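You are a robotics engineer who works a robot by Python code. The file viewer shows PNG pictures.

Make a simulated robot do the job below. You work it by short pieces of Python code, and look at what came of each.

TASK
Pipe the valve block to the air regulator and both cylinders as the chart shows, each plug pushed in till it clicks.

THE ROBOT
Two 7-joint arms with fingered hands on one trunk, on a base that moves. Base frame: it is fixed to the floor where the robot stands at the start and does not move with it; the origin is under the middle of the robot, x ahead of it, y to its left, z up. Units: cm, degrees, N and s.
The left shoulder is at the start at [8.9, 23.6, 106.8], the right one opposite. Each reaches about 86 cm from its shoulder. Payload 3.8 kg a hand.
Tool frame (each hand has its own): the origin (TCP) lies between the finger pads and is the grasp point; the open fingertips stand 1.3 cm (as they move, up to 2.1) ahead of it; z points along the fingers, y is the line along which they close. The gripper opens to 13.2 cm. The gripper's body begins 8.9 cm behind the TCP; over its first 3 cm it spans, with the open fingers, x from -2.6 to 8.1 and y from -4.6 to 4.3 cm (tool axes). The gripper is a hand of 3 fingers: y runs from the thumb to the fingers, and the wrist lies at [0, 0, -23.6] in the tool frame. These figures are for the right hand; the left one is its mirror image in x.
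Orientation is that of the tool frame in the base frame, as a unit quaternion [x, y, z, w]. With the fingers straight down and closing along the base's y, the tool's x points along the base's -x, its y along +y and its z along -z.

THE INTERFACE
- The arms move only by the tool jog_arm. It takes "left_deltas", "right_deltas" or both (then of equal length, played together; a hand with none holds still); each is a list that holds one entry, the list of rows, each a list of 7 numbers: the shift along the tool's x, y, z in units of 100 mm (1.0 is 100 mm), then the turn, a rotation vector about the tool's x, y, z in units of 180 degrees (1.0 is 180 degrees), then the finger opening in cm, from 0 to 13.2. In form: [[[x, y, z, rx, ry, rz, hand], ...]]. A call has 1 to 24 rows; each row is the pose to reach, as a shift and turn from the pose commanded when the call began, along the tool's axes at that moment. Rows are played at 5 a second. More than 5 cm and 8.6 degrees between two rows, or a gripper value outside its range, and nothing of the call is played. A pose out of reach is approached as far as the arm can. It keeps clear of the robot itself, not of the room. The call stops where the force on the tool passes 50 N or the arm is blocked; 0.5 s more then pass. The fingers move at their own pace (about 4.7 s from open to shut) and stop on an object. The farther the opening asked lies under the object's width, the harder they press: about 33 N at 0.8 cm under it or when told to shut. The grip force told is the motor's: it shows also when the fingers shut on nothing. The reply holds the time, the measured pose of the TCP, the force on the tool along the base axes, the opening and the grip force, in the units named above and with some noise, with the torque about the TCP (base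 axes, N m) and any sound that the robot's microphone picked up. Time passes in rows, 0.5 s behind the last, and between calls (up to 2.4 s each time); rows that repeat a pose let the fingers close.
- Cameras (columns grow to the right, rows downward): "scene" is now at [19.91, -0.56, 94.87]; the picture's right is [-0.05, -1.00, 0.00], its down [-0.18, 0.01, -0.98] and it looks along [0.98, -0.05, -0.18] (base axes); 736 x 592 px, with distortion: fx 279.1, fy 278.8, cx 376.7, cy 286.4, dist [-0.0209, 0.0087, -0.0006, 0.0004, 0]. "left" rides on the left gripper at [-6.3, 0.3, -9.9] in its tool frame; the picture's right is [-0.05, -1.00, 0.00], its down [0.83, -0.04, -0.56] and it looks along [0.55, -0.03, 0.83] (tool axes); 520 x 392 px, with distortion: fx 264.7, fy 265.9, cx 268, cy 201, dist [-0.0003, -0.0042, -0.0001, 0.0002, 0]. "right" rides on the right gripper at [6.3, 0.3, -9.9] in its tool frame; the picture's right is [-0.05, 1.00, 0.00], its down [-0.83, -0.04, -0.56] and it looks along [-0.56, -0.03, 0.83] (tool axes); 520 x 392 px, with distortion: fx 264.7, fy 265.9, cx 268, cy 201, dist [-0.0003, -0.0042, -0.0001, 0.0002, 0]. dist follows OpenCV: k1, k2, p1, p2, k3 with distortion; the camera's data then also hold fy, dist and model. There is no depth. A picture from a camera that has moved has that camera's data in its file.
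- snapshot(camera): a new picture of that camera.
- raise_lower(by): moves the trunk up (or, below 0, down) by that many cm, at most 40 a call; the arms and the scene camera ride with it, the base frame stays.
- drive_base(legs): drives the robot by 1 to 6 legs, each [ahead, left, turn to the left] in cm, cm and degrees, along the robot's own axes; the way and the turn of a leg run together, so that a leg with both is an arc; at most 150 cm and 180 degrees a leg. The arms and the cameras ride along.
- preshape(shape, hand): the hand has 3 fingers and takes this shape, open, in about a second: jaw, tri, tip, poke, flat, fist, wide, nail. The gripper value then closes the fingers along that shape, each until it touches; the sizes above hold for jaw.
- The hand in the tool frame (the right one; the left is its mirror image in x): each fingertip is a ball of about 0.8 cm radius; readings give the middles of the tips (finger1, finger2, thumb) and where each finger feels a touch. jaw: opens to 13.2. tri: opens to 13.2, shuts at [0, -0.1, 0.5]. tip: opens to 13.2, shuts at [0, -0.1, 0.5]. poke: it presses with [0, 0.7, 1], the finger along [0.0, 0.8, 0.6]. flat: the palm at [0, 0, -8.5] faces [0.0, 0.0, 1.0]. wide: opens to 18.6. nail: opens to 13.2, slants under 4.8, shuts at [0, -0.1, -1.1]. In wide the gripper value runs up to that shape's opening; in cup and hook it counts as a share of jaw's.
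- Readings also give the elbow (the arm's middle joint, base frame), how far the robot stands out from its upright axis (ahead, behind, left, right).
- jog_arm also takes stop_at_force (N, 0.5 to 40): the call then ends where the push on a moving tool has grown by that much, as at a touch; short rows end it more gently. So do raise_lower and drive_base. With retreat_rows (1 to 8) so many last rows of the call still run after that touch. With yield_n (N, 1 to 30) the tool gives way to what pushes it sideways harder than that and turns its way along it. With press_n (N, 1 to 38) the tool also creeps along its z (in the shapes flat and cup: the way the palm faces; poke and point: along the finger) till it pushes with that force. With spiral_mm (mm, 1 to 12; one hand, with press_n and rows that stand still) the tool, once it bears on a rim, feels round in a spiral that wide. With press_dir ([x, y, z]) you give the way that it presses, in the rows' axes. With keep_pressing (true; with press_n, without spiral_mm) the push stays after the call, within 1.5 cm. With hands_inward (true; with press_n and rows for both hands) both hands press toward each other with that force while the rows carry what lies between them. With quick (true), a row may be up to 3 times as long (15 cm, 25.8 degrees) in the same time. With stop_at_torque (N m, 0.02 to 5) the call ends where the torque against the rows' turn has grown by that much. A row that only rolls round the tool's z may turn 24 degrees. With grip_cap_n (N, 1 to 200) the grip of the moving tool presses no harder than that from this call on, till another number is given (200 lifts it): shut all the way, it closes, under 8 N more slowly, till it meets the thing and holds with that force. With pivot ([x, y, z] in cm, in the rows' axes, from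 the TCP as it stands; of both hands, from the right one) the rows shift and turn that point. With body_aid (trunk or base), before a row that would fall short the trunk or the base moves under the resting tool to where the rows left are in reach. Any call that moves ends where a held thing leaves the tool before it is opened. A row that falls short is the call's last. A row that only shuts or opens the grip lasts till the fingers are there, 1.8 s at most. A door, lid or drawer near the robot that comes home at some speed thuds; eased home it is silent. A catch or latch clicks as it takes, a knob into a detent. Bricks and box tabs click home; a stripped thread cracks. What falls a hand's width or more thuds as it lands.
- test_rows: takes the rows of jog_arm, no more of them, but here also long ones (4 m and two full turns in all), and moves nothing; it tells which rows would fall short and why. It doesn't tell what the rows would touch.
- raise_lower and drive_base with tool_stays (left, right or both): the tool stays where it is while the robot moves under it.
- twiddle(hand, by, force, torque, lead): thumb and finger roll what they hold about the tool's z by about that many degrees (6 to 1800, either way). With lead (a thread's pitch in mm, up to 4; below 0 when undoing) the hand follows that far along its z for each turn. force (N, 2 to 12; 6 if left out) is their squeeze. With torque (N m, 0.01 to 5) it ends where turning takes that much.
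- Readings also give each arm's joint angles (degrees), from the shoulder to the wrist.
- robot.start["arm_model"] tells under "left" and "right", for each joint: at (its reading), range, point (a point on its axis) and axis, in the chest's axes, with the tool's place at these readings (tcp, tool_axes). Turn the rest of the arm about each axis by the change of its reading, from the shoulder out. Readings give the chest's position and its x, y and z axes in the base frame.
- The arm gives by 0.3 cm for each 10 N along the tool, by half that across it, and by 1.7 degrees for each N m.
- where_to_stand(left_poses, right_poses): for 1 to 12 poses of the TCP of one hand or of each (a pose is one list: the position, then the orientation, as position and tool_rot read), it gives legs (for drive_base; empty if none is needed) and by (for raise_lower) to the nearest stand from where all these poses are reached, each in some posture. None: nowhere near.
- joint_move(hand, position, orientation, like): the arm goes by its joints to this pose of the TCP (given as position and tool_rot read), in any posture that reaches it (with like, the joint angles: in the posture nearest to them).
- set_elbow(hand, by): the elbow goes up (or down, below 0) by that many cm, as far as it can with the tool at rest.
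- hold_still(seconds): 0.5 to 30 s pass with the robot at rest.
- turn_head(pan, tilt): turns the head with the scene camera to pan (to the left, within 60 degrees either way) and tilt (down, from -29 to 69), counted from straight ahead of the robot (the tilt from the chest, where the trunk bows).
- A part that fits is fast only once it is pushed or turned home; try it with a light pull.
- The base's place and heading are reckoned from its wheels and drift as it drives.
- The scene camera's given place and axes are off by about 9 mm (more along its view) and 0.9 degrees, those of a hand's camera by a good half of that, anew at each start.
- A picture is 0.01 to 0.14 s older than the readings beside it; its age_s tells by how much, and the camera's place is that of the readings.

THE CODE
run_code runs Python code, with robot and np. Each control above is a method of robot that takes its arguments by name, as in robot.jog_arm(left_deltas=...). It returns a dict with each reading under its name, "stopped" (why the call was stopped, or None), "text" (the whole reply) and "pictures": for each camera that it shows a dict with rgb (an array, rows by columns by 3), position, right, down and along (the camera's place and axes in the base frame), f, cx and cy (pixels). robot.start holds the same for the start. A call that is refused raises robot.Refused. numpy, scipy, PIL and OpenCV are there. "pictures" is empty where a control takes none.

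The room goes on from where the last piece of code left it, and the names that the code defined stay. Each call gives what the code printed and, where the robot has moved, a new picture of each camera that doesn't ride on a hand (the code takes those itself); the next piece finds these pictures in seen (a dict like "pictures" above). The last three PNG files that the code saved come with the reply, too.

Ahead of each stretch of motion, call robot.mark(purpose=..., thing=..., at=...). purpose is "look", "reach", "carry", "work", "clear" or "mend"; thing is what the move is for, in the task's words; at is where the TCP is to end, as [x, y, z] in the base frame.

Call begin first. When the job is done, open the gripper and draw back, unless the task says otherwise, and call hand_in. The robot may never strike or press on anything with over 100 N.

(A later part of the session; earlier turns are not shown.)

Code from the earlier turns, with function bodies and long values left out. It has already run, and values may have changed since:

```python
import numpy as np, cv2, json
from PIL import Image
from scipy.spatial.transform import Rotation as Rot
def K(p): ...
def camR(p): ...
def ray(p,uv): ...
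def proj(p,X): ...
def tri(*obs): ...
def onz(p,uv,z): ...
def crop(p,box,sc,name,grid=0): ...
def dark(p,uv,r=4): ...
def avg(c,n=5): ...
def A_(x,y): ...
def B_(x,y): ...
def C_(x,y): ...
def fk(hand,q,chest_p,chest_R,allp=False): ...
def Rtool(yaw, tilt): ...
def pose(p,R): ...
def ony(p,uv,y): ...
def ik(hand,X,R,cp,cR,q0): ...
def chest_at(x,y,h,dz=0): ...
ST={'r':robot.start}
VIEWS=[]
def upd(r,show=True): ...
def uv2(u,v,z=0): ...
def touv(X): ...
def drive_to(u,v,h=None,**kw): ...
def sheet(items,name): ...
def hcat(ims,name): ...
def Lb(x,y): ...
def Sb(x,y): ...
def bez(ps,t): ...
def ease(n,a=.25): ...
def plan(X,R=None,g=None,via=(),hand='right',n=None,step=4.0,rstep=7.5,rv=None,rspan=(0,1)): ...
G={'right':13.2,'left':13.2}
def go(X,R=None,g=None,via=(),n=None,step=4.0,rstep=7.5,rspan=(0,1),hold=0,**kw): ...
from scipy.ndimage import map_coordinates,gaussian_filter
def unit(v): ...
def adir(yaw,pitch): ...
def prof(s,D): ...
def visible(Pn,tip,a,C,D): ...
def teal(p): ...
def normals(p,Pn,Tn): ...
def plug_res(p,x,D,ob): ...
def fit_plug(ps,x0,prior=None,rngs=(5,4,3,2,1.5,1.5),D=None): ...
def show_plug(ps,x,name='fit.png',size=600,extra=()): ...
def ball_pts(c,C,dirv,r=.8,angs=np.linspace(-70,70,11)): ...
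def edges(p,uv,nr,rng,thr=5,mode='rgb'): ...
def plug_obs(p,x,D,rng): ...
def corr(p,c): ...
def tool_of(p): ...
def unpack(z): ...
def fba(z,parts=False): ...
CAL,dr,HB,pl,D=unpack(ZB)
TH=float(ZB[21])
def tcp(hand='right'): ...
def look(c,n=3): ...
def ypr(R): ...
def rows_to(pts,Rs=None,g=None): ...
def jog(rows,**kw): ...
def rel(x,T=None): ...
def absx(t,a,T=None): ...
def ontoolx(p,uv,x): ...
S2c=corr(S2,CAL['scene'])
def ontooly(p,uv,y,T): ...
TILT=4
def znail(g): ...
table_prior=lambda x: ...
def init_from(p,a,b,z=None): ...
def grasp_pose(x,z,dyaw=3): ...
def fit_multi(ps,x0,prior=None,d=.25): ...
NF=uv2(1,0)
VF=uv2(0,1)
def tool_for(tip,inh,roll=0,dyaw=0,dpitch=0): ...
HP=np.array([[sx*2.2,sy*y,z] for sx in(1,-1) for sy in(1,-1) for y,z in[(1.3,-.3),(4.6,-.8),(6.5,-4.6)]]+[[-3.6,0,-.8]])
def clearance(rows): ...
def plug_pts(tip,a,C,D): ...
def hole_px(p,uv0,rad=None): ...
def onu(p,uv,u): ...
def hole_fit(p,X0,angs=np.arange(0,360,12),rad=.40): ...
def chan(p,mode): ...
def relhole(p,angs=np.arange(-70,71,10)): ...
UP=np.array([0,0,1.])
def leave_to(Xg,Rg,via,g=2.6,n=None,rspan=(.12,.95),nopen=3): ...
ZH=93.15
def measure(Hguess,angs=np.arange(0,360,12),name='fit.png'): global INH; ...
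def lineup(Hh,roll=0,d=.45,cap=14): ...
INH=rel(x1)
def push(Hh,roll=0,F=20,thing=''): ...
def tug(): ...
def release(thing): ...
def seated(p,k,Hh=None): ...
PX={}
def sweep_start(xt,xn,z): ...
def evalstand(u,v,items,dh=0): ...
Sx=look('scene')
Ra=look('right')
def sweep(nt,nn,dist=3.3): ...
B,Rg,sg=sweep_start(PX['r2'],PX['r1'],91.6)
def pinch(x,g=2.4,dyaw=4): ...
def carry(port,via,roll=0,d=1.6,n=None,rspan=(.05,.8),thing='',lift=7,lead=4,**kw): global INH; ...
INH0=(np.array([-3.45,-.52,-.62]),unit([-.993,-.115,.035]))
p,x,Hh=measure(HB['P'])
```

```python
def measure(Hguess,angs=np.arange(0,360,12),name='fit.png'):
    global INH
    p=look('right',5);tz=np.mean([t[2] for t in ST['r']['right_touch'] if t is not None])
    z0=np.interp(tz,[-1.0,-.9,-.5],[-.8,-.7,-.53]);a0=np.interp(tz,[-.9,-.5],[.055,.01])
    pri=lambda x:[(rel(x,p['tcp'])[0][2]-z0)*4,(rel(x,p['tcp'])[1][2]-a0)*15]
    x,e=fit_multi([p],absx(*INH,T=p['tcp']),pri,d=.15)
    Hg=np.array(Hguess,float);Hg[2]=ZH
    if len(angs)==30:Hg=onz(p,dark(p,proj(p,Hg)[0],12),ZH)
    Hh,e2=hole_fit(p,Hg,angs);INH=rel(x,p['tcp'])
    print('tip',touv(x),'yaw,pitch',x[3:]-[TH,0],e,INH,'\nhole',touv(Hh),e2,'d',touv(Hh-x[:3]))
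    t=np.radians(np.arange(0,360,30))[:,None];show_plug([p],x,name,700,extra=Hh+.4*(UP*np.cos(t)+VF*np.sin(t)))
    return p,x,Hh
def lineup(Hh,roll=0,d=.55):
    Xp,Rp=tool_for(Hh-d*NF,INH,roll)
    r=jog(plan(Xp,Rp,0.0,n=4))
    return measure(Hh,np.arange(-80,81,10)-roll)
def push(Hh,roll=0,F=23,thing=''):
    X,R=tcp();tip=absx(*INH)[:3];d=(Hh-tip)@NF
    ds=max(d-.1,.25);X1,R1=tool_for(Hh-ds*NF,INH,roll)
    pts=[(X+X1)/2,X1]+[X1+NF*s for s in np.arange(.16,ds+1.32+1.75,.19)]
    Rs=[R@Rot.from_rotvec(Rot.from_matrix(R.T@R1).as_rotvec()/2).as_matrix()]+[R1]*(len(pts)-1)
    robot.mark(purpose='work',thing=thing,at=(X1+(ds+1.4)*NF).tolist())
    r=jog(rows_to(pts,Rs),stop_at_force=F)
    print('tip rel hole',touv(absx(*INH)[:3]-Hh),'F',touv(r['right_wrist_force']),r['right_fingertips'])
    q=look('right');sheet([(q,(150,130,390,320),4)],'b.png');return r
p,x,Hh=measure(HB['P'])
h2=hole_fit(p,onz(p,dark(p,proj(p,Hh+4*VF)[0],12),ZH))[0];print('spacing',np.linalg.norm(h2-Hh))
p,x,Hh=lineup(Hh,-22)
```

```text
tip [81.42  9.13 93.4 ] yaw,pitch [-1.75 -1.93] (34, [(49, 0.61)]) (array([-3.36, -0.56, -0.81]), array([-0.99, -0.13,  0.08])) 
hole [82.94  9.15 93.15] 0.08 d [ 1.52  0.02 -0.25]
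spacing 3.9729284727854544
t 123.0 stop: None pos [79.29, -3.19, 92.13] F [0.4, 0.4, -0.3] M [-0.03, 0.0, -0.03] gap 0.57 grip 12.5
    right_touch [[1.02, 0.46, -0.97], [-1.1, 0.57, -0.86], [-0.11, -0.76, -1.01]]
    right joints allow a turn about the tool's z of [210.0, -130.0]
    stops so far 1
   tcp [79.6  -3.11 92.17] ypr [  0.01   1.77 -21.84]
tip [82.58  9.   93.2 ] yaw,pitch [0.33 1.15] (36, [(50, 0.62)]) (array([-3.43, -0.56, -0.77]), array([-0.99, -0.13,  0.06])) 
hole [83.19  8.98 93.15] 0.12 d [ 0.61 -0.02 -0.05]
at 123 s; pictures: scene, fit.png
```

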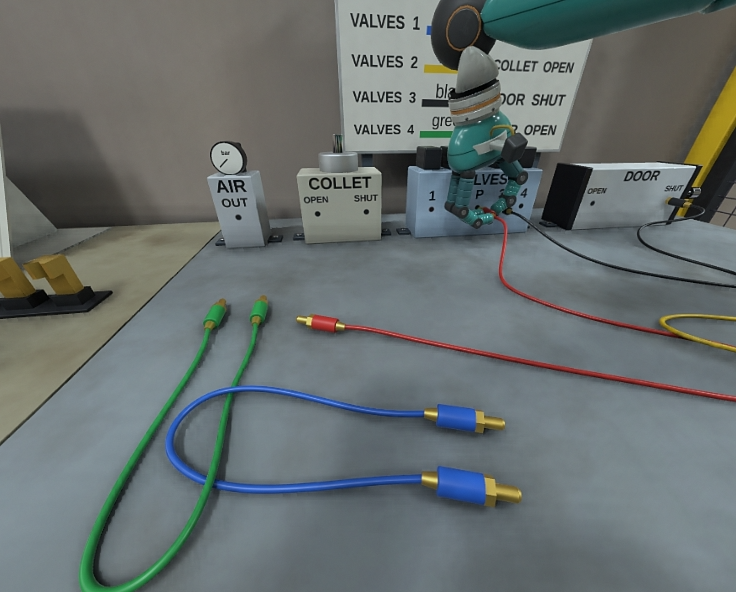

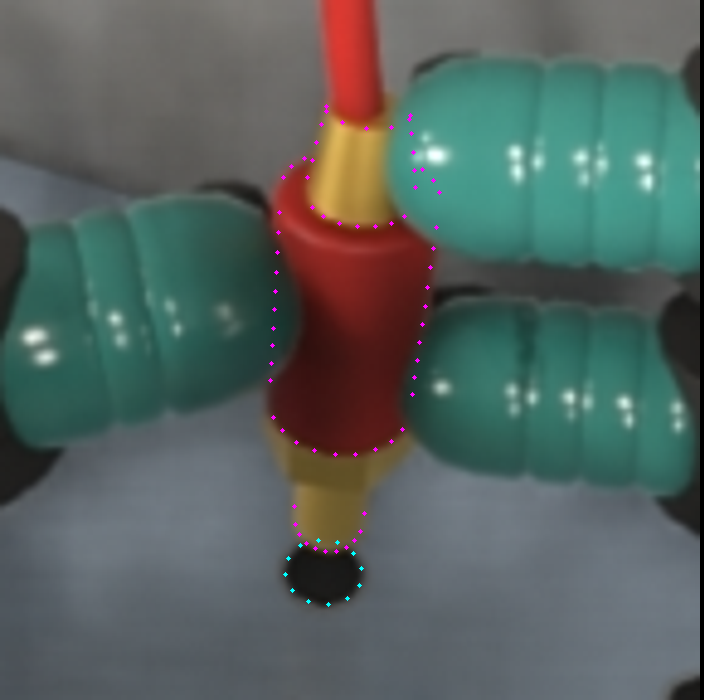

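```python
def snapped(r):return 'snap' in str(r.get('heard','')) or 'click' in str(r.get('heard',''))
r=push(Hh,-22,thing='red hose plug into VALVES P')
if snapped(r):print('holds',tug())
```

```text
t 127.7 stop: stopped in row 21 (right hand): the force on the tool changed by as much as was asked; the commanded pose now lies on the row's line, as far along as the tool got pos [81.59, -3.51, 92.13] F [-6.9, 0.0, 1.4] M [-0.02, -0.07, 0.06] gap 0.62 grip 12.8
    right_touch [[0.79, 0.62, -1.02], [-1.06, 0.36, -1.06], [-0.16, -0.71, -1.0]]
    right joints allow a turn about the tool's z of [220.0, -130.0]
    heard snap
    stops so far 1
    stopped in row 21 (right hand) the force on the tool changed by as much as was asked; the commanded pose now lies on the row's line, as far along as the tool got
   tcp [81.72 -3.35 92.18] ypr [  0.16  -0.18 -22.02]
tip rel hole [ 1.56  0.11 -0.05] F [-6.82 -1.02  1.4 ] [[1.17, 1.01, -1.06], [-1.28, 0.94, -1.12], [-0.02, -1.3, -1.24]]
t 129.5 stop: stopped in row 7 (right hand): the force on the tool changed by as much as was asked; the commanded pose now lies on the row's line, as far along as the tool got pos [81.47, -3.45, 92.25] F [2.4, 2.3, -0.1] M [0.0, 0.03, 0.0] gap 0.46 grip 12.7
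    right_touch [[0.98, 0.5, -0.83], [-1.05, 0.5, -0.89], [-0.13, -0.67, -1.02]]
    right joints allow a turn about the tool's z of [210.0, -130.0]
    stops so far 1
    stopped in row 7 (right hand) the force on the tool changed by as much as was asked; the commanded pose now lies on the row's line, as far along as the tool got
   tcp [81.62 -3.37 92.21] ypr [ -0.28   0.47 -21.64]
tug moved [-0.09 -0.03  0.03] F [ 2.03  2.63 -0.1 ]
holds True
at 130 s; pictures: scene, b.png
```

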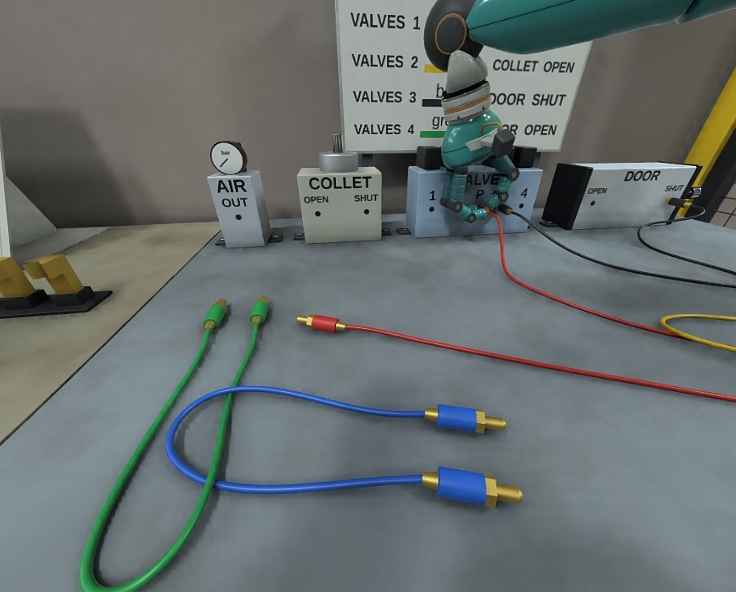

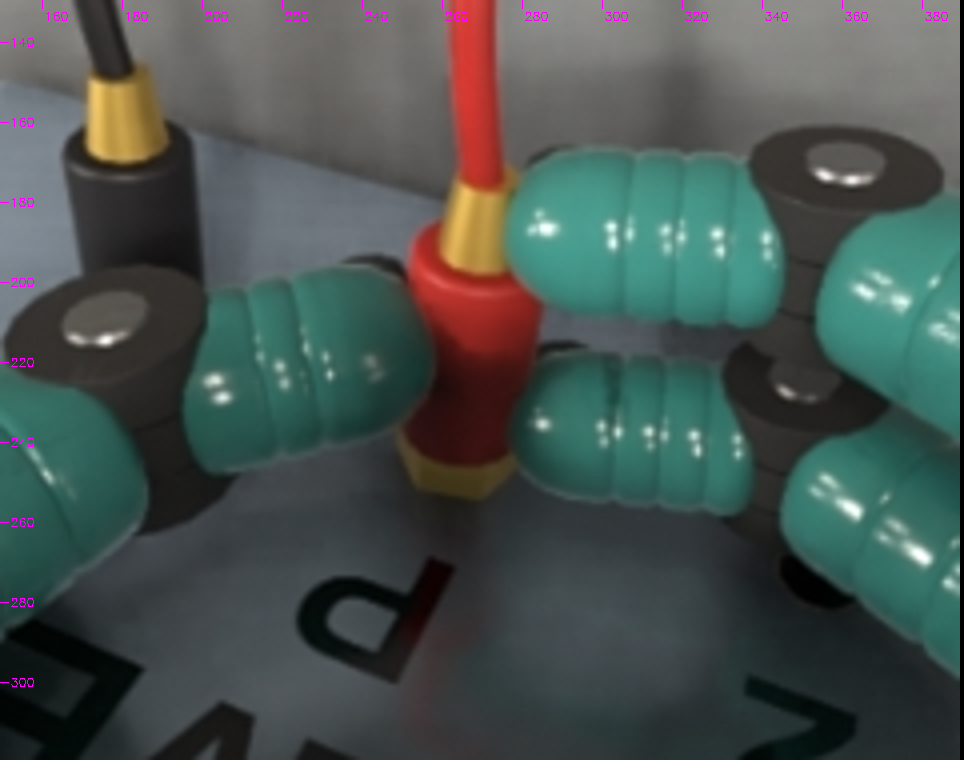

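```python
release('red hose plug in VALVES P');seated(look('right'),'P',Hh)
HP=HP[:12]
Xg,Rg=grasp_pose(PX['r1'],90.2,4)
robot.mark(purpose='reach',thing='second red hose plug',at=Xg.tolist())
r=jog(leave_to(Xg,Rg,[uv2(72,18,100),Xg+[0,0,7]],n=14)[1:])
Ra=look('right');x,e=fit_multi([Ra],PX['r1'],table_prior);print(x,e,rel(x));show_plug([Ra],x)
Sx=look('scene')
print('gauge',touv(tri((Sx,(227,158)),(S2c,(129,281)))[0]),[touv(onu(Sx,q,84)) for q in [(227,158),(210,158),(244,158),(227,141)]],touv(HB['air']))
sheet([(Sx,(190,125,290,260),5),(S2c,(100,255,190,370),6)],'a.png')
Image.fromarray(Ra['rgb']).resize((780,588),Image.BICUBIC).save('r.png')
```

```text
t 130.8 stop: None pos [81.47, -3.54, 92.26] F [0.3, -0.5, 0.1] M [-0.01, 0.0, -0.01] gap 2.65 grip 0.1
    left_mean force [-0.16, 0.1, -0.05]
    right_mean force [0.68, 0.47, -0.2]
    right joints allow a turn about the tool's z of [210.0, -130.0]
    stops so far 1
   tcp [81.55 -3.44 92.23] ypr [ -0.45   0.41 -21.8 ]
P tip-hole [ 1.4   0.09 -0.07] [ 0.94 -0.04] (40, [(56, 0.51)])
16 clear [3.59 2.38] every row is in reach
t 134.1 stop: None pos [64.53, 24.55, 89.91] F [0.2, 0.5, -1.0] M [-0.05, 0.0, 0.02] gap 2.71 grip 0.1
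    right joints allow a turn about the tool's z of [230.0, -120.0]
    stops so far 1
   tcp [64.72 24.72 89.92] ypr [62.58  3.8  -0.05]
[66.62 27.51 88.75 59.26  1.29] (50, [(72, 0.52)]) (array([-3.26, -0.4 ,  1.39]), array([-1.  , -0.06,  0.04]))
gauge [ 84.83  47.17 101.12] [array([ 84.  ,  46.9 , 101.14]), array([ 84.  ,  49.12, 101.18]), array([ 84.  ,  44.64, 101.1 ]), array([ 84.  ,  46.37, 103.24])] [83.08 47.07 93.13]
at 134 s; pictures: scene, fit.png, a.png, r.png
```

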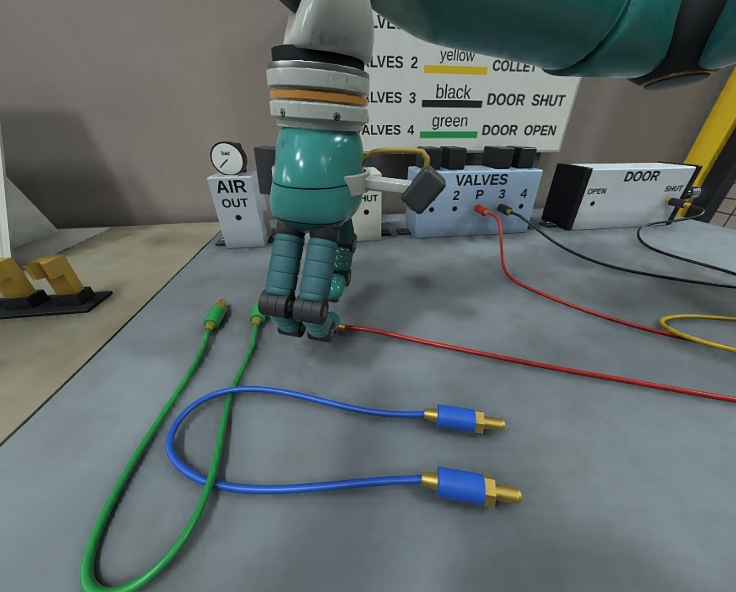

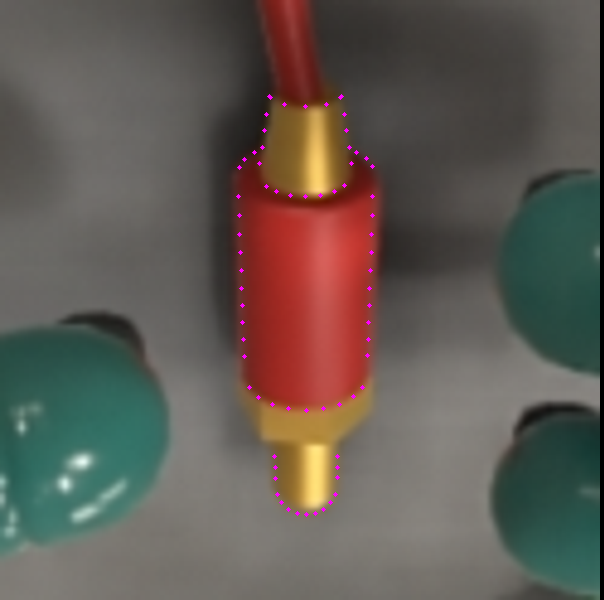

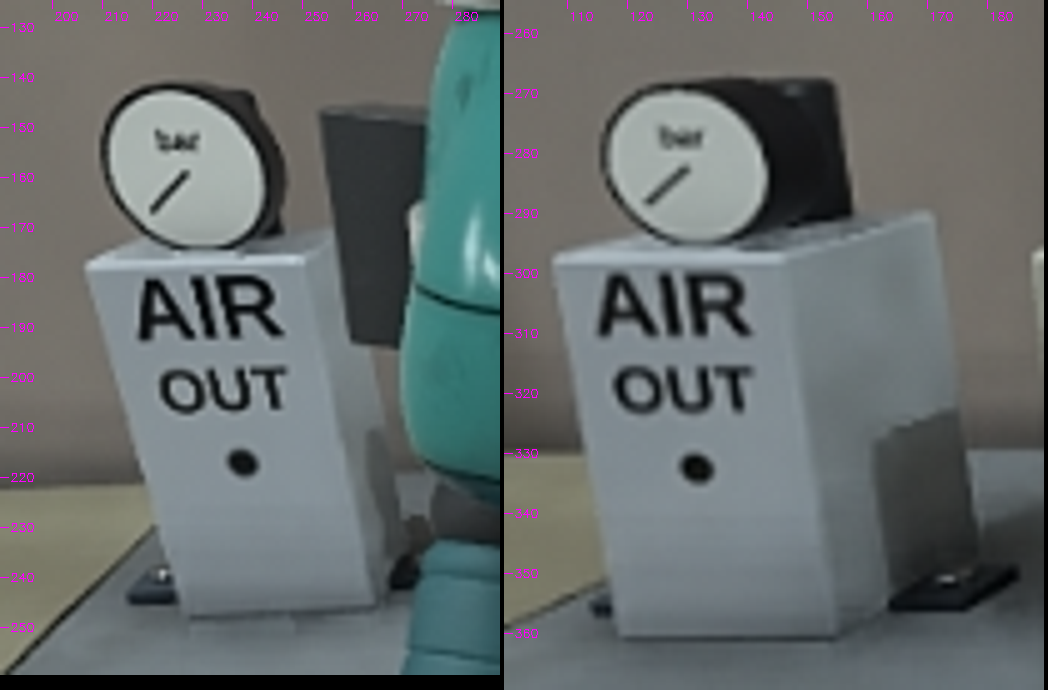

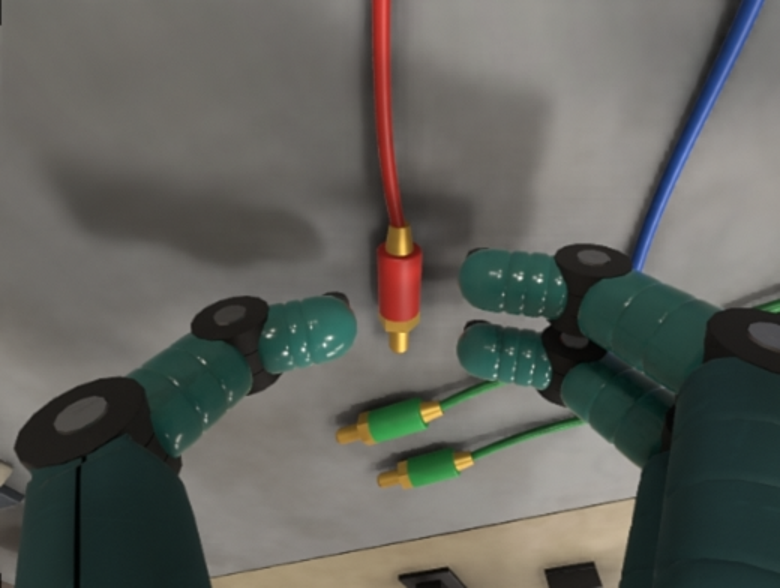

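```python
INH0=(np.array([-3.43,-.55,-.75]),unit([-.99,-.13,.055]))
pinch(x)
carry(HB['air'],[uv2(72,31,96),uv2(77,36,95)],roll=18,thing='red hose plug to AIR OUT',lead=1.5,n=16,rspan=(.03,.7))
p,x,Hh=measure(HB['air'])
```

```text
t 137.2 stop: stopped in row 12 (right hand): the force on the tool changed by as much as was asked; the commanded pose now lies on the row's line, as far along as the tool got pos [64.51, 24.42, 87.7] F [-1.1, 0.3, 1.8] M [-0.04, 0.02, 0.0] gap 2.65 grip 0.0
    right_touch [[1.62, 1.61, -0.34], None, None]
    right joints allow a turn about the tool's z of [240.0, -110.0]
    stops so far 1
    stopped in row 12 (right hand) the force on the tool changed by as much as was asked; the commanded pose now lies on the row's line, as far along as the tool got
   tcp [64.58 24.56 87.68] ypr [63.54  3.81 -0.06]
t 138.7 stop: None pos [64.63, 24.47, 87.84] F [-0.1, -0.4, 2.5] M [-0.02, 0.02, 0.01] gap 0.68 grip 8.1
    left_mean force [0.49, -0.33, 0.24]
    right_mean force [-0.57, 0.34, 1.97]
    right_touch [[1.02, 0.49, -0.89], [-1.14, 0.52, -1.08], [-0.04, -0.74, -1.14]]
    right joints allow a turn about the tool's z of [240.0, -110.0]
    stops so far 1
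   tcp [64.77 24.59 87.8 ] ypr [63.51  3.92 -0.01]
[[1.1, 0.94, -1.04], [-1.22, 1.06, -1.15], [0.08, -1.44, -1.24]]
pinched (array([-3.5 , -0.45, -0.88]), array([-0.99, -0.09,  0.05])) (34, [(52, 0.81)])
18 [2.33 0.93] every row is in reach
t 142.8 stop: None pos [84.2, 35.13, 92.15] F [-0.4, 0.3, 0.0] M [0.03, 0.02, 0.03] gap 0.55 grip 12.7
    right_touch [[1.12, 0.36, -1.03], [-1.07, 0.46, -0.93], [-0.01, -0.71, -1.1]]
    right joints allow a turn about the tool's z of [200.0, -150.0]
    stops so far 1
   tcp [84.34 35.37 92.12] ypr [-2.69  5.57 18.08]
[[1.24, 0.92, -1.14], [-1.2, 1.02, -1.17], [0.08, -1.44, -1.24]]
tip [81.63 47.13 93.04] yaw,pitch [ 1.61 -0.22] (35, [(48, 0.54)]) (array([-3.48, -0.48, -0.77]), array([-0.99, -0.1 ,  0.07])) 
hole [82.65 47.02 93.15] 0.09 d [ 1.03 -0.11  0.11]
at 146 s; pictures: scene, fit.png
```

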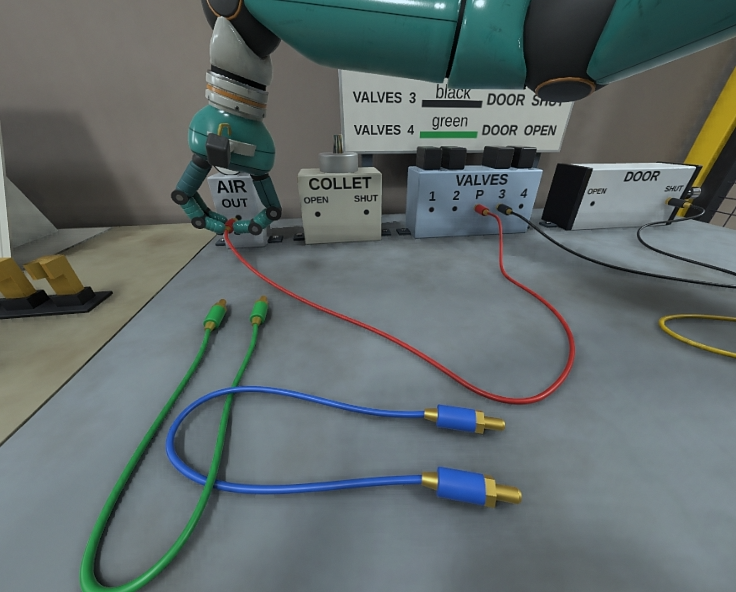

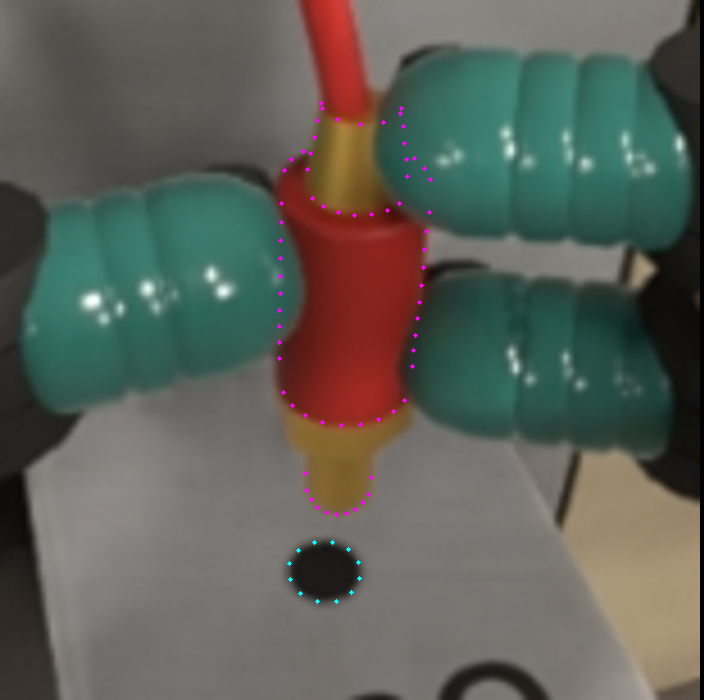

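```python
def hole_rad(p,X):
    t=np.radians(np.arange(0,360,10))[:,None];c=UP*np.cos(t)+VF*np.sin(t);tn=-UP*np.sin(t)+VF*np.cos(t)
    uv,nr=normals(p,X+.4*c,tn);g=cv2.cvtColor(p['rgb'],cv2.COLOR_RGB2GRAY).astype(float)
    sg=np.sign(((uv-proj(p,X))*nr).sum(1))[:,None];nr=nr*sg;s=np.arange(-3.5,3.51,.1);Q=uv[:,None]+nr[:,None]*s[None,:,None]
    I=map_coordinates(g,[Q[...,1],Q[...,0]],order=1);lo=I[:,:6].mean(1);hi=I[:,-6:].mean(1)
    off=3.55-((I-lo[:,None])/(hi-lo)[:,None]).sum(1)*.1
    E=np.array([onu(p,q,X@NF) for q in uv+nr*off[:,None]]);return np.linalg.norm(E-X,axis=1).mean()
for v in VIEWS:
    if v['cam']=='right' and 76<touv(v['tcp'][0])[0]<78.5 and v['tcp'][0][2]<94:
        q=corr(v,CAL['right']);k=min(HB,key=lambda k:np.linalg.norm(HB[k]-v['tcp'][0]));Hg=HB[k]-(.48*VF if v['base'][1]<10 else 0)
        X=hole_fit(q,onz(q,dark(q,proj(q,Hg)[0],12),ZH))[0];print(k,touv(X),round(hole_rad(q,X),4))
print(touv(tcp()[0]),touv(ST['r']['right_position']),ST['r']['right_joint angles'])
```

```text
dshut [ 83.17 -29.43  93.15] 0.4169
3 [82.99  4.5  93.15] 0.4087
P [82.94  9.15 93.15] 0.4087
P [82.94  9.15 93.15] 0.4084
air [82.65 47.02 93.15] 0.4035
[78.16 47.49 92.12] [78.06 47.23 92.15] [78.3, 41.8, -53.9, 76.5, 77.1, -78.4, -23.3]
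at 146 s; pictures: none, as the robot has not moved
```

```python
def rescale(p,Hh,w=.55):
    k=.4105/hole_rad(p,Hh);H=p['position']+(1+w*(k-1))*(Hh-p['position']);print('k',round(k,4),'hole',touv(H),'d',touv(H-absx(*INH)[:3]));return H
Hh=rescale(p,Hh)
r=push(Hh,18,thing='red hose plug into AIR OUT')
if snapped(r):print('holds',tug())
```

```text
k 1.0173 hole [82.76 47.05 93.08] d [ 1.14 -0.09  0.04]
t 151.4 stop: None pos [87.05, 34.8, 92.2] F [-22.4, -1.2, 1.6] M [0.0, -0.2, -0.09] gap 0.56 grip 12.7
    right_touch [[0.91, 0.46, -1.03], [-1.01, 0.43, -1.01], [-0.12, -0.8, -1.09]]
    right joints allow a turn about the tool's z of [260.0, -140.0]
    heard snap
    stops so far 1
   tcp [87.2  34.91 92.21] ypr [-3.71  5.24 18.05]
tip rel hole [1.75 0.01 0.03] F [-21.97  -4.51   1.6 ] [[1.24, 0.92, -1.14], [-1.2, 1.02, -1.17], [0.08, -1.44, -1.24]]
t 154.1 stop: None pos [86.98, 34.75, 92.22] F [3.0, 1.3, -0.1] M [-0.06, 0.02, 0.02] gap 0.51 grip 13.0
    right_touch [[1.0, 0.35, -1.0], [-1.13, 0.4, -0.92], [-0.07, -0.75, -1.02]]
    right joints allow a turn about the tool's z of [200.0, -140.0]
    stops so far 1
   tcp [87.19 34.87 92.19] ypr [-4.07  5.65 18.14]
tug moved [ 0.   -0.04 -0.02] F [ 2.77  1.73 -0.1 ]
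holds False
at 154 s; pictures: scene, b.png
```

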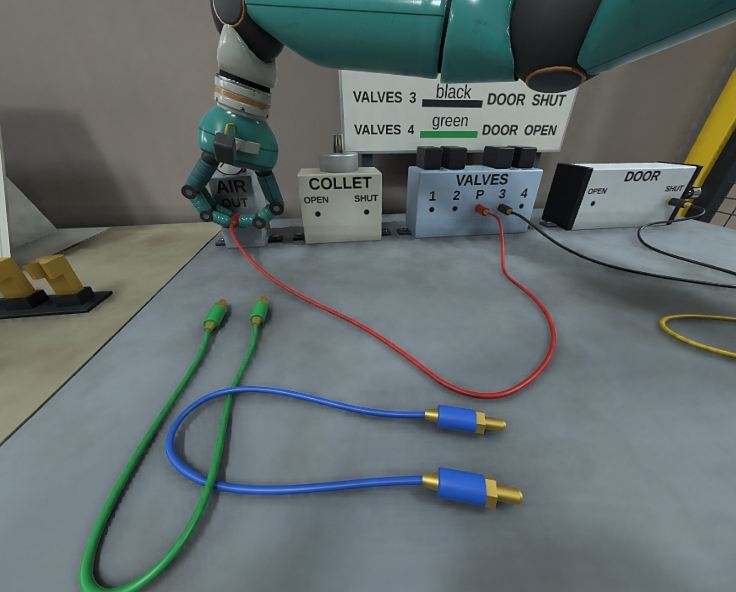

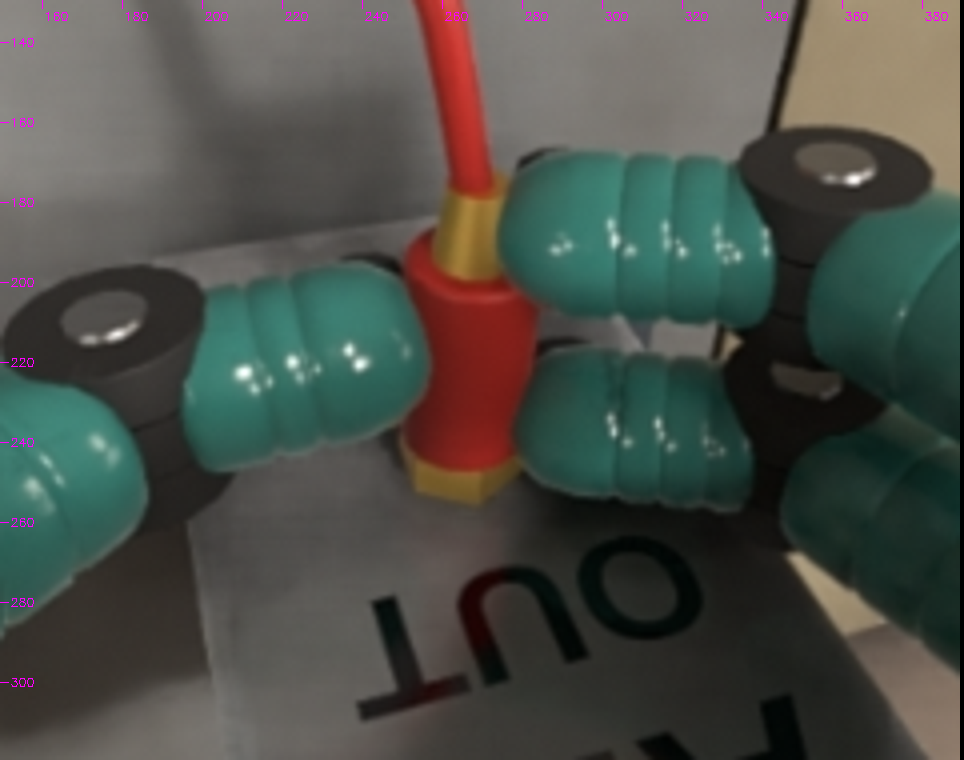

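```python
release('red hose plug in AIR OUT');seated(look('right'),'air',Hh)
def topmap(p,name='map.png',ur=(38,88),vr=(-40,56),sc=14,marks=()):
    us=np.arange(ur[1],ur[0],-1/sc);vs_=np.arange(vr[1],vr[0],-1/sc);U,V=np.meshgrid(us,vs_,indexing='ij')
    X=U[...,None]*NF+V[...,None]*VF+np.array([0,0,88.45]);Xf=X.reshape(-1,3);c=(Xf-p['position'])@camR(p)
    xn=c[:,:2]/c[:,2:];r2=(xn**2).sum(1);k=p['dist'];xn=xn*(1+k[0]*r2+k[1]*r2*r2)[:,None];uv=xn*[p['f'],p['fy']]+[p['cx'],p['cy']];uv[(c[:,2]<1)|(r2>4)]=-10
    im=cv2.remap(p['rgb'],uv[:,0].reshape(U.shape).astype(np.float32),uv[:,1].reshape(U.shape).astype(np.float32),cv2.INTER_CUBIC)
    for u in range(40,ur[1],10):y=int((ur[1]-u)*sc);im[y,::3]=255;cv2.putText(im,str(u),(2,y-3),0,.5,(255,0,255),1)
    for v in range(-30,vr[1],10):
        x=int((vr[1]-v)*sc)
        if x<im.shape[1]:im[::3,x]=255;cv2.putText(im,str(v),(x+2,14),0,.5,(255,0,255),1)
    for m in marks:q=touv(m);cv2.circle(im,(int((vr[1]-q[1])*sc),int((ur[1]-q[0])*sc)),int(.8*sc),(0,255,255),1)
    Image.fromarray(im).save(name)
Sx=look('scene')
for n in('g1','g2','b1','b2'):
    x,e=fit_multi([Sx],PX[n],table_prior,d=.3);print(n,touv(x),x[3]-TH,e,touv(x-PX[n]))
B,Rg,sg=sweep_start(PX['g2'],PX['g1'],91.6)
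topmap(Sx,marks=[B+Rg@np.array(t) for t in [(1.2,4.3,0),(-1.2,4.3,0),(0,-4.3,0),(0,-7.6,0)]])
gp=[onz(Sx,q,88.4) for q in [(207,333),(190,375),(160,420),(125,470),(98,525),(87,570),(100,590),(135,583),(170,558),(200,515),(218,460),(228,405),(245,365),(256,328)]]
print('green length',np.linalg.norm(np.diff(gp,axis=0),axis=1).sum())
```

```text
t 155.2 stop: None pos [86.87, 34.67, 92.23] F [-0.8, -0.5, -0.4] M [0.01, -0.02, 0.01] gap 2.65 grip 0.1
    left_mean force [0.07, -0.01, 0.19]
    right_mean force [1.46, 0.3, 0.13]
    right joints allow a turn about the tool's z of [200.0, -140.0]
    stops so far 1
   tcp [86.89 34.82 92.21] ypr [-4.09  5.5  18.13]
air tip-hole [ 1.7  -0.1   0.02] [0.12 1.08] (39, [(56, 0.58)])
g1 [66.39 45.17 88.76] 1.9514020875346514 (46, [(68, 0.57)]) [ 0.07  0.03 -0.07]
g2 [66.53 40.96 88.75] 1.7243080663787502 (43, [(66, 0.6)]) [ 0.11  0.02 -0.11]
b1 [44.79 24.13 88.64] -108.92735752722214 (49, [(76, 0.55)]) [ 0.12 -0.26 -0.11]
b2 [48.56 22.86 88.66] -109.24491249032852 (56, [(76, 0.42)]) [ 0.17 -0.25 -0.13]
green length 36.62282812294611
at 155 s; pictures: scene, map.png
```

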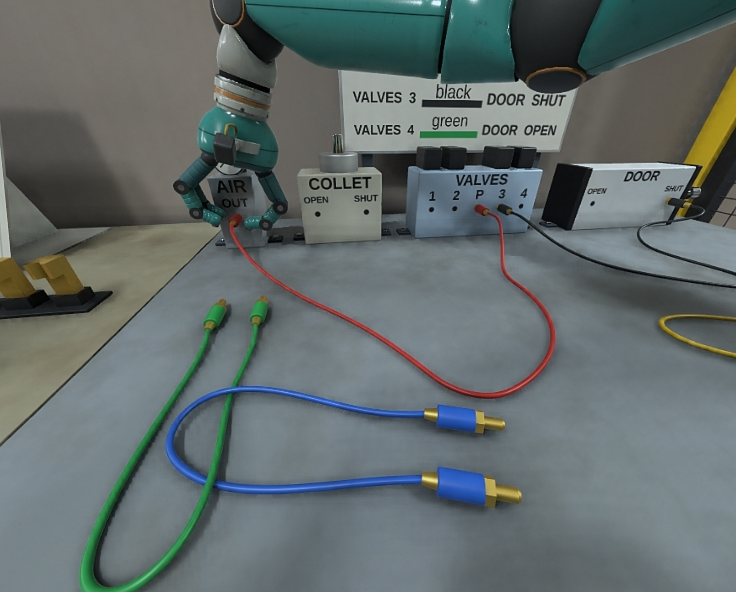

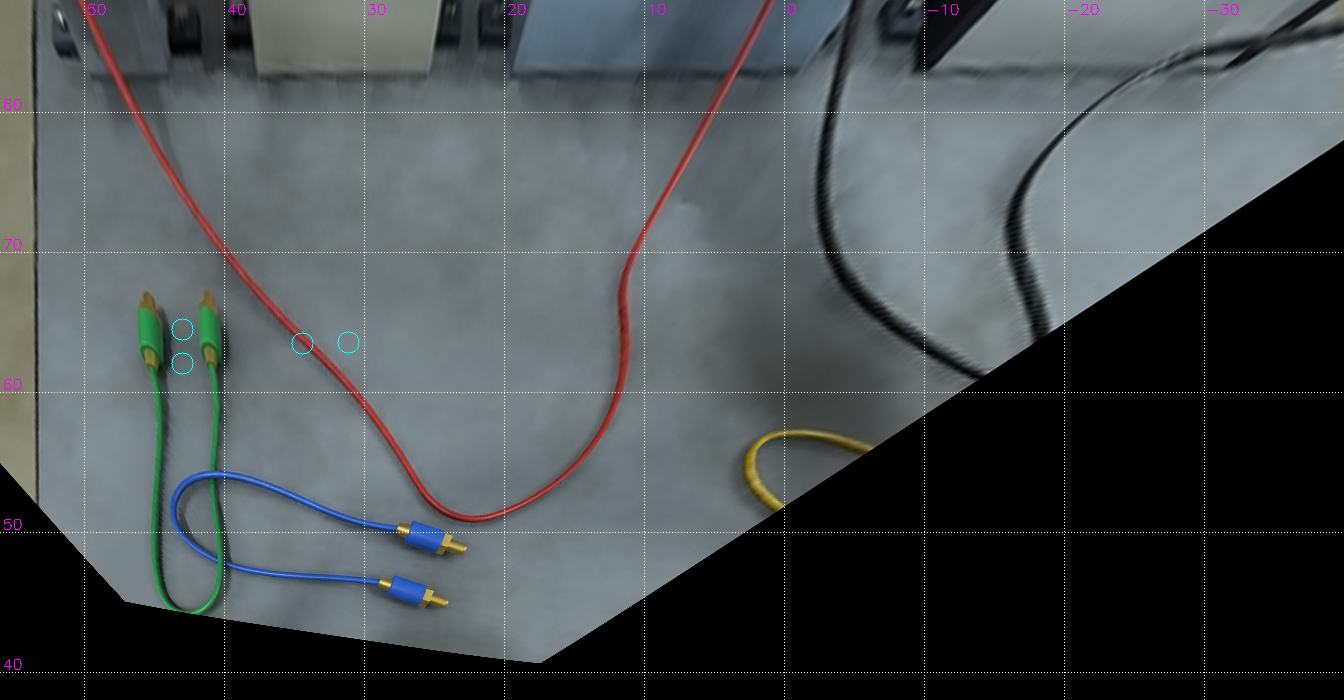

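```python
for n in('g1','g2','b1','b2'):PX[n]=fit_multi([Sx],PX[n],table_prior,d=.3)[0]
def sweep_start(xt,xn,z):
    yaw=(xt[3]+xn[3])/2;Rg=Rtool(yaw,TILT);mid=(xt[:3]+xn[:3])/2;sg=np.sign((xn[:3]-xt[:3])@Rg[:,1])
    a=adir(yaw,0);mid=mid+a*((xt[:3]-mid)@a)-(3.2 if sg>0 else 3.8)*a
    if sg<0:Rg=Rot.from_rotvec(a*np.radians(2)).as_matrix()@Rg;z+=.06
    B=mid-sg*4.3*Rg[:,1];B[2]=z;return B,Rg,sg
B,Rg,sg=sweep_start(PX['g1'],PX['g2'],91.6);print(touv(B),ypr(Rg),sg,Rg[:,1])
robot.mark(purpose='reach',thing='green hose plug',at=B.tolist())
r=jog(leave_to(B,Rg,[uv2(73,46,99),B+[0,0,6]],g=7.0,n=14)[1:])
Ra=look('right');Image.fromarray(Ra['rgb']).resize((1040,784),Image.BICUBIC).save('r.png')
for n in('g1','g2'):
    x,e=fit_multi([Ra],PX[n],table_prior);print(n,touv(x),e,rel(x))
```

```text
[62.52 47.24 91.66] [-6.83  4.    2.  ] -1.0 [0.12 0.99 0.03]
15 clear [4.45 3.79] every row is in reach
t 158.2 stop: None pos [68.65, 37.43, 91.71] F [0.7, 0.1, 0.2] M [0.02, 0.05, 0.01] gap 7.0 grip 0.0
    right joints allow a turn about the tool's z of [170.0, -180.0]
    stops so far 1
   tcp [68.95 37.53 91.71] ypr [-6.81  4.06  1.82]
g1 [66.38 45.07 88.73] (57, [(72, 0.35)]) (array([-3.47, -2.49,  3.15]), array([-1.  , -0.  ,  0.05]))
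g2 [66.52 40.93 88.81] (30, [(46, 0.52)]) (array([-3.49, -6.62,  2.94]), array([-1.  ,  0.02,  0.05]))
at 158 s; pictures: scene, r.png
```

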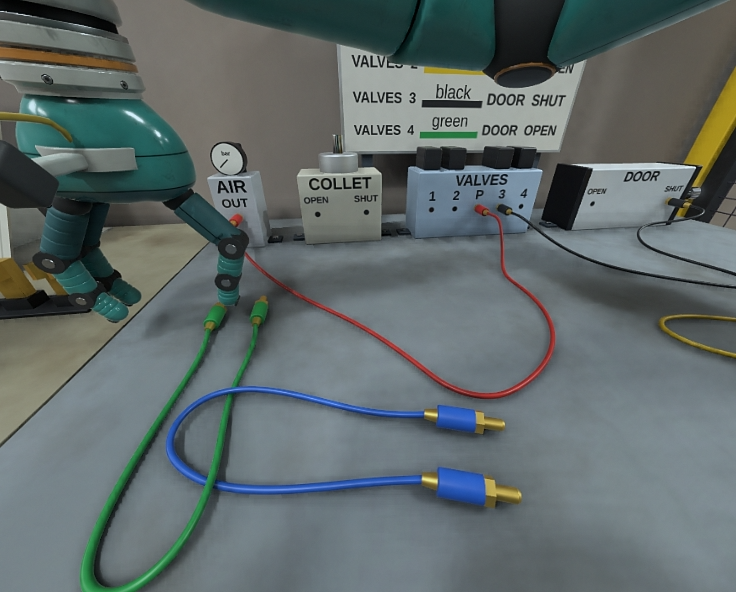

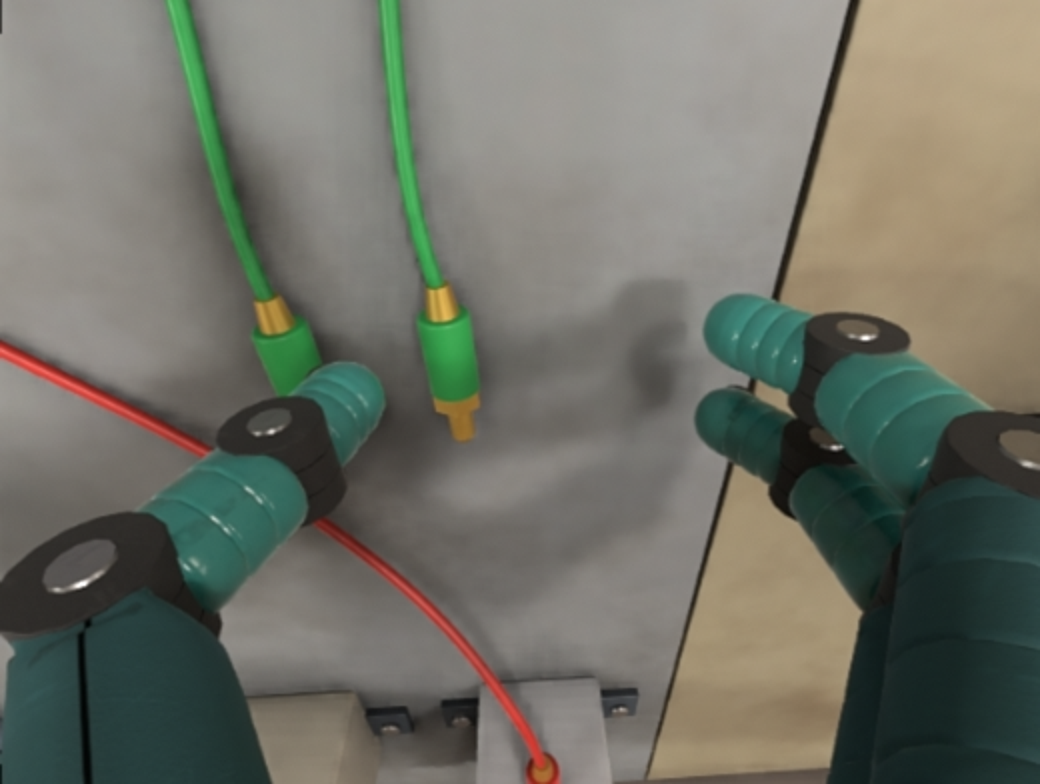

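```python
def fit_yaws(p,x,dys=(0,-8,8,16,-16),s=3.5):
    best=None
    for dy in dys:
        xi=x.copy();xi[3]+=dy;xi[:3]+=s*(adir(xi[3],0)-adir(x[3],0));xx,e=fit_multi([p],xi,table_prior)
        if best is None or e[0]>best[1][0]:best=(xx,e)
        if e[0]>50:break
    return best
def sweep(nt,nn,dist=3.3):
    p=look('right');xt,e=fit_multi([p],PX[nt],table_prior);d=xt[:3]-PX[nt][:3];print(nt,touv(xt),e,'shift',touv(d));assert e[0]>35 and np.linalg.norm(d)<1
    xn=PX[nn].copy();xn[:3]+=d
    z=znail(7)+.17;B,Rg,sg=sweep_start(xt,xn,z);yv=unit(Rg[:,1]*[1,1,0])*sg;X,R=tcp();B=B-.1*yv
    pts=[bez([X,np.r_[B[:2],X[2]-.3],B],e) for e in (.2,.45,.68,.86,1)]+[B-yv*(dist-.1)*e for e in ease(8)]
    r=jog(rows_to(pts,Rg,7.0),stop_at_force=8);assert not r['stopped']
    x=xt.copy();x[:3]-=yv*(dist-.65)
    p=look('right');x,e=fit_yaws(p,x);print(touv(x),x[3]-TH,e,rel(x));show_plug([p],x,'a.png');assert e[0]>35
    Xg,Rg=grasp_pose(x,88.9);X,R=tcp()
    r=jog(plan(Xg,Rg,2.5,via=[np.r_[Xg[:2],X[2]+.1]]*2,n=12));print(r['right_fingertips'])
    p=look('right');x,e=fit_yaws(p,x);print(touv(x),x[3]-TH,e,rel(x),'neighbour',rel(xn));show_plug([p],x,'b.png')
    Image.fromarray(p['rgb']).resize((780,588),Image.BICUBIC).save('r.png')
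    return x
x=sweep('g1','g2',3.1)
```

```text
g1 [66.38 45.07 88.73] (57, [(72, 0.35)]) shift [-0.01 -0.1  -0.03]
t 161.1 stop: None pos [68.98, 40.46, 89.51] F [-1.5, -1.0, -0.9] M [-0.02, 0.06, -0.04] gap 7.01 grip 0.1
    right joints allow a turn about the tool's z of [170.0, -180.0]
    stops so far 1
   tcp [69.16 40.6  89.57] ypr [-6.79  4.02  1.91]
[66.33 47.59 88.73] 2.8483554030269564 (52, [(68, 0.4)]) (array([-3.8 , -2.98,  1.01]), array([-1.  ,  0.02,  0.05]))
t 163.8 stop: None pos [68.98, 37.34, 88.9] F [0.5, 0.2, 0.7] M [-0.01, -0.03, -0.02] gap 2.42 grip 0.0
    right joints allow a turn about the tool's z of [170.0, -180.0]
    stops so far 1
   tcp [69.11 37.51 88.74] ypr [-2.78  3.89  0.03]
[[1.2, 1.94, -1.19], [-1.17, 1.95, -1.13], [-0.08, -2.28, -1.22]]
[66.18 47.41 88.65] 4.202424764963772 (48, [(70, 0.57)]) (array([-3.37, -0.27,  0.32]), array([-1.  , -0.03,  0.05])) neighbour (array([-3.05, -6.83,  0.22]), array([-1.  , -0.07,  0.05]))
at 164 s; pictures: scene, a.png, b.png, r.png
```

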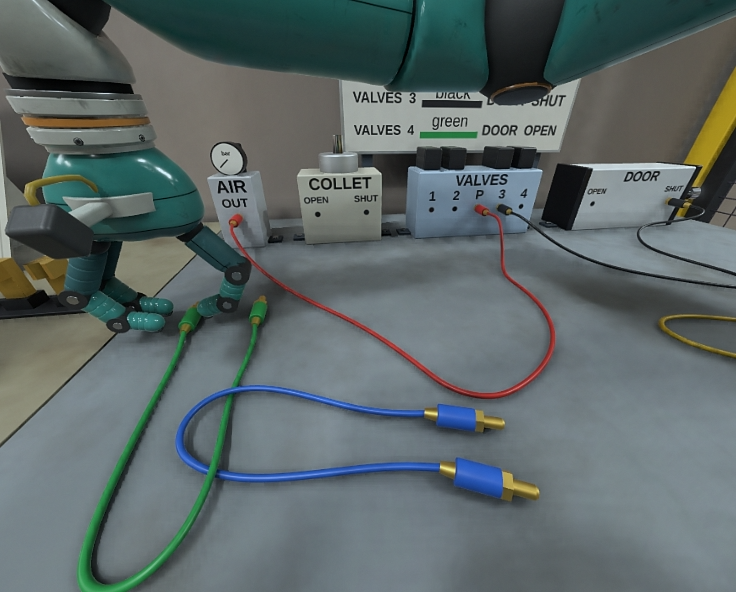

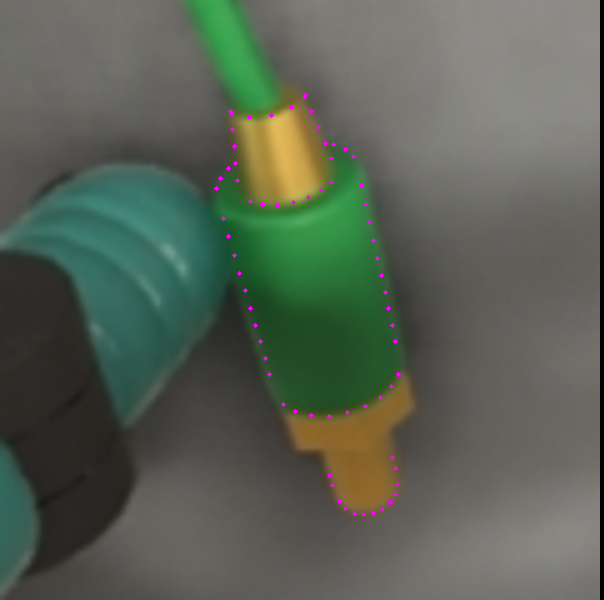

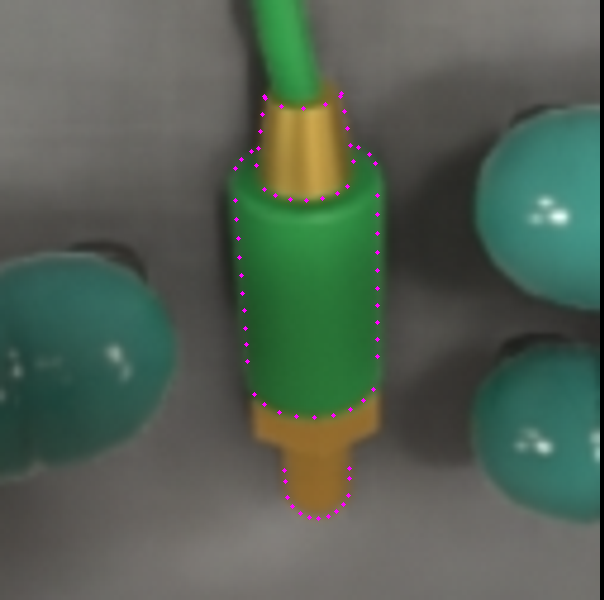

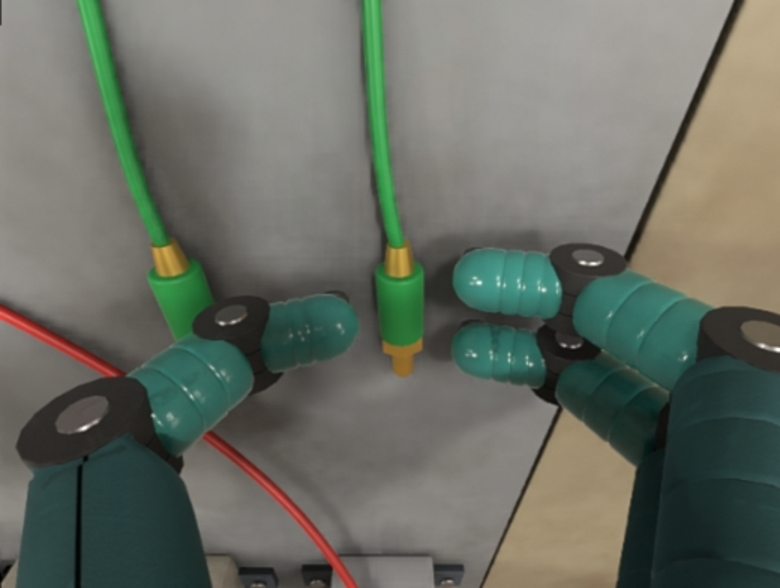

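```python
pinch(x)
X,R=tcp();Xu=uv2(53,41,134.5);Ru=Rtool(TH,38)
rows=plan(Xu,Ru,0.0,via=[X+[0,0,7],uv2(54,43,108)],n=22,rspan=(.08,1))
tx=robot.test_rows(right_deltas=[rows])['text'];print(tx);assert 'every row' in tx
robot.mark(purpose='carry',thing='green hose, up out of the blue loop, to DOOR OPEN',at=Xu.tolist())
r=jog(rows,grip_cap_n=13);print(r['right_joint angles'])
Ra=look('right');Image.fromarray(Ra['rgb']).resize((1040,784),Image.BICUBIC).save('r.png')
```

```text
t 166.6 stop: stopped in row 11 (right hand): the force on the tool changed by as much as was asked; the commanded pose now lies on the row's line, as far along as the tool got pos [69.18, 37.25, 87.82] F [0.0, -1.4, 0.8] M [0.0, 0.05, 0.0] gap 2.46 grip 0.1
    right_touch [[1.63, 1.42, -0.38], None, None]
    right joints allow a turn about the tool's z of [180.0, -180.0]
    stops so far 1
    stopped in row 11 (right hand) the force on the tool changed by as much as was asked; the commanded pose now lies on the row's line, as far along as the tool got
   tcp [69.21 37.33 87.86] ypr [-0.49  4.03 -0.01]
t 168.8 stop: None pos [69.05, 37.14, 87.68] F [0.9, 0.1, 4.6] M [-0.01, 0.06, -0.01] gap 0.84 grip 7.9
    left_mean force [-0.02, -0.16, 0.09]
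    right_mean force [0.13, 0.05, 3.64]
    right_touch [[1.07, 0.78, -0.79], [-1.19, 0.33, -1.01], [-0.12, -0.82, -1.16]]
    right joints allow a turn about the tool's z of [180.0, -180.0]
    stops so far 1
   tcp [69.22 37.29 87.75] ypr [-0.5   4.07  0.01]
[[1.24, 1.03, -1.16], [-1.15, 1.12, -1.12], [0.03, -1.44, -1.18]]
pinched (array([-3.45, -0.53, -0.78]), array([-0.99, -0.12,  0.05])) (36, [(55, 0.76)])
every row is in reach
right fingertips at the last pose, as now bent (base frame): [[56.8, 33.9, 134.4], [58.7, 33.6, 135.9], [57.3, 31.3, 135.3]]
t 173.8 stop: None pos [58.17, 32.53, 134.2] F [0.7, -0.3, 0.2] M [-0.02, 0.0, -0.03] gap 0.67 grip 12.8
    right_touch [[0.86, 0.54, -1.06], [-1.04, 0.38, -0.98], [-0.08, -0.73, -1.09]]
    right joints allow a turn about the tool's z of [160.0, -190.0]
    stops so far 1
   tcp [ 58.27  32.67 134.25] ypr [-8.62 37.9   0.33]
[153.6, 45.6, -76.9, 98.4, 110.9, -112.2, 19.3]
at 176 s; pictures: scene, r.png
```

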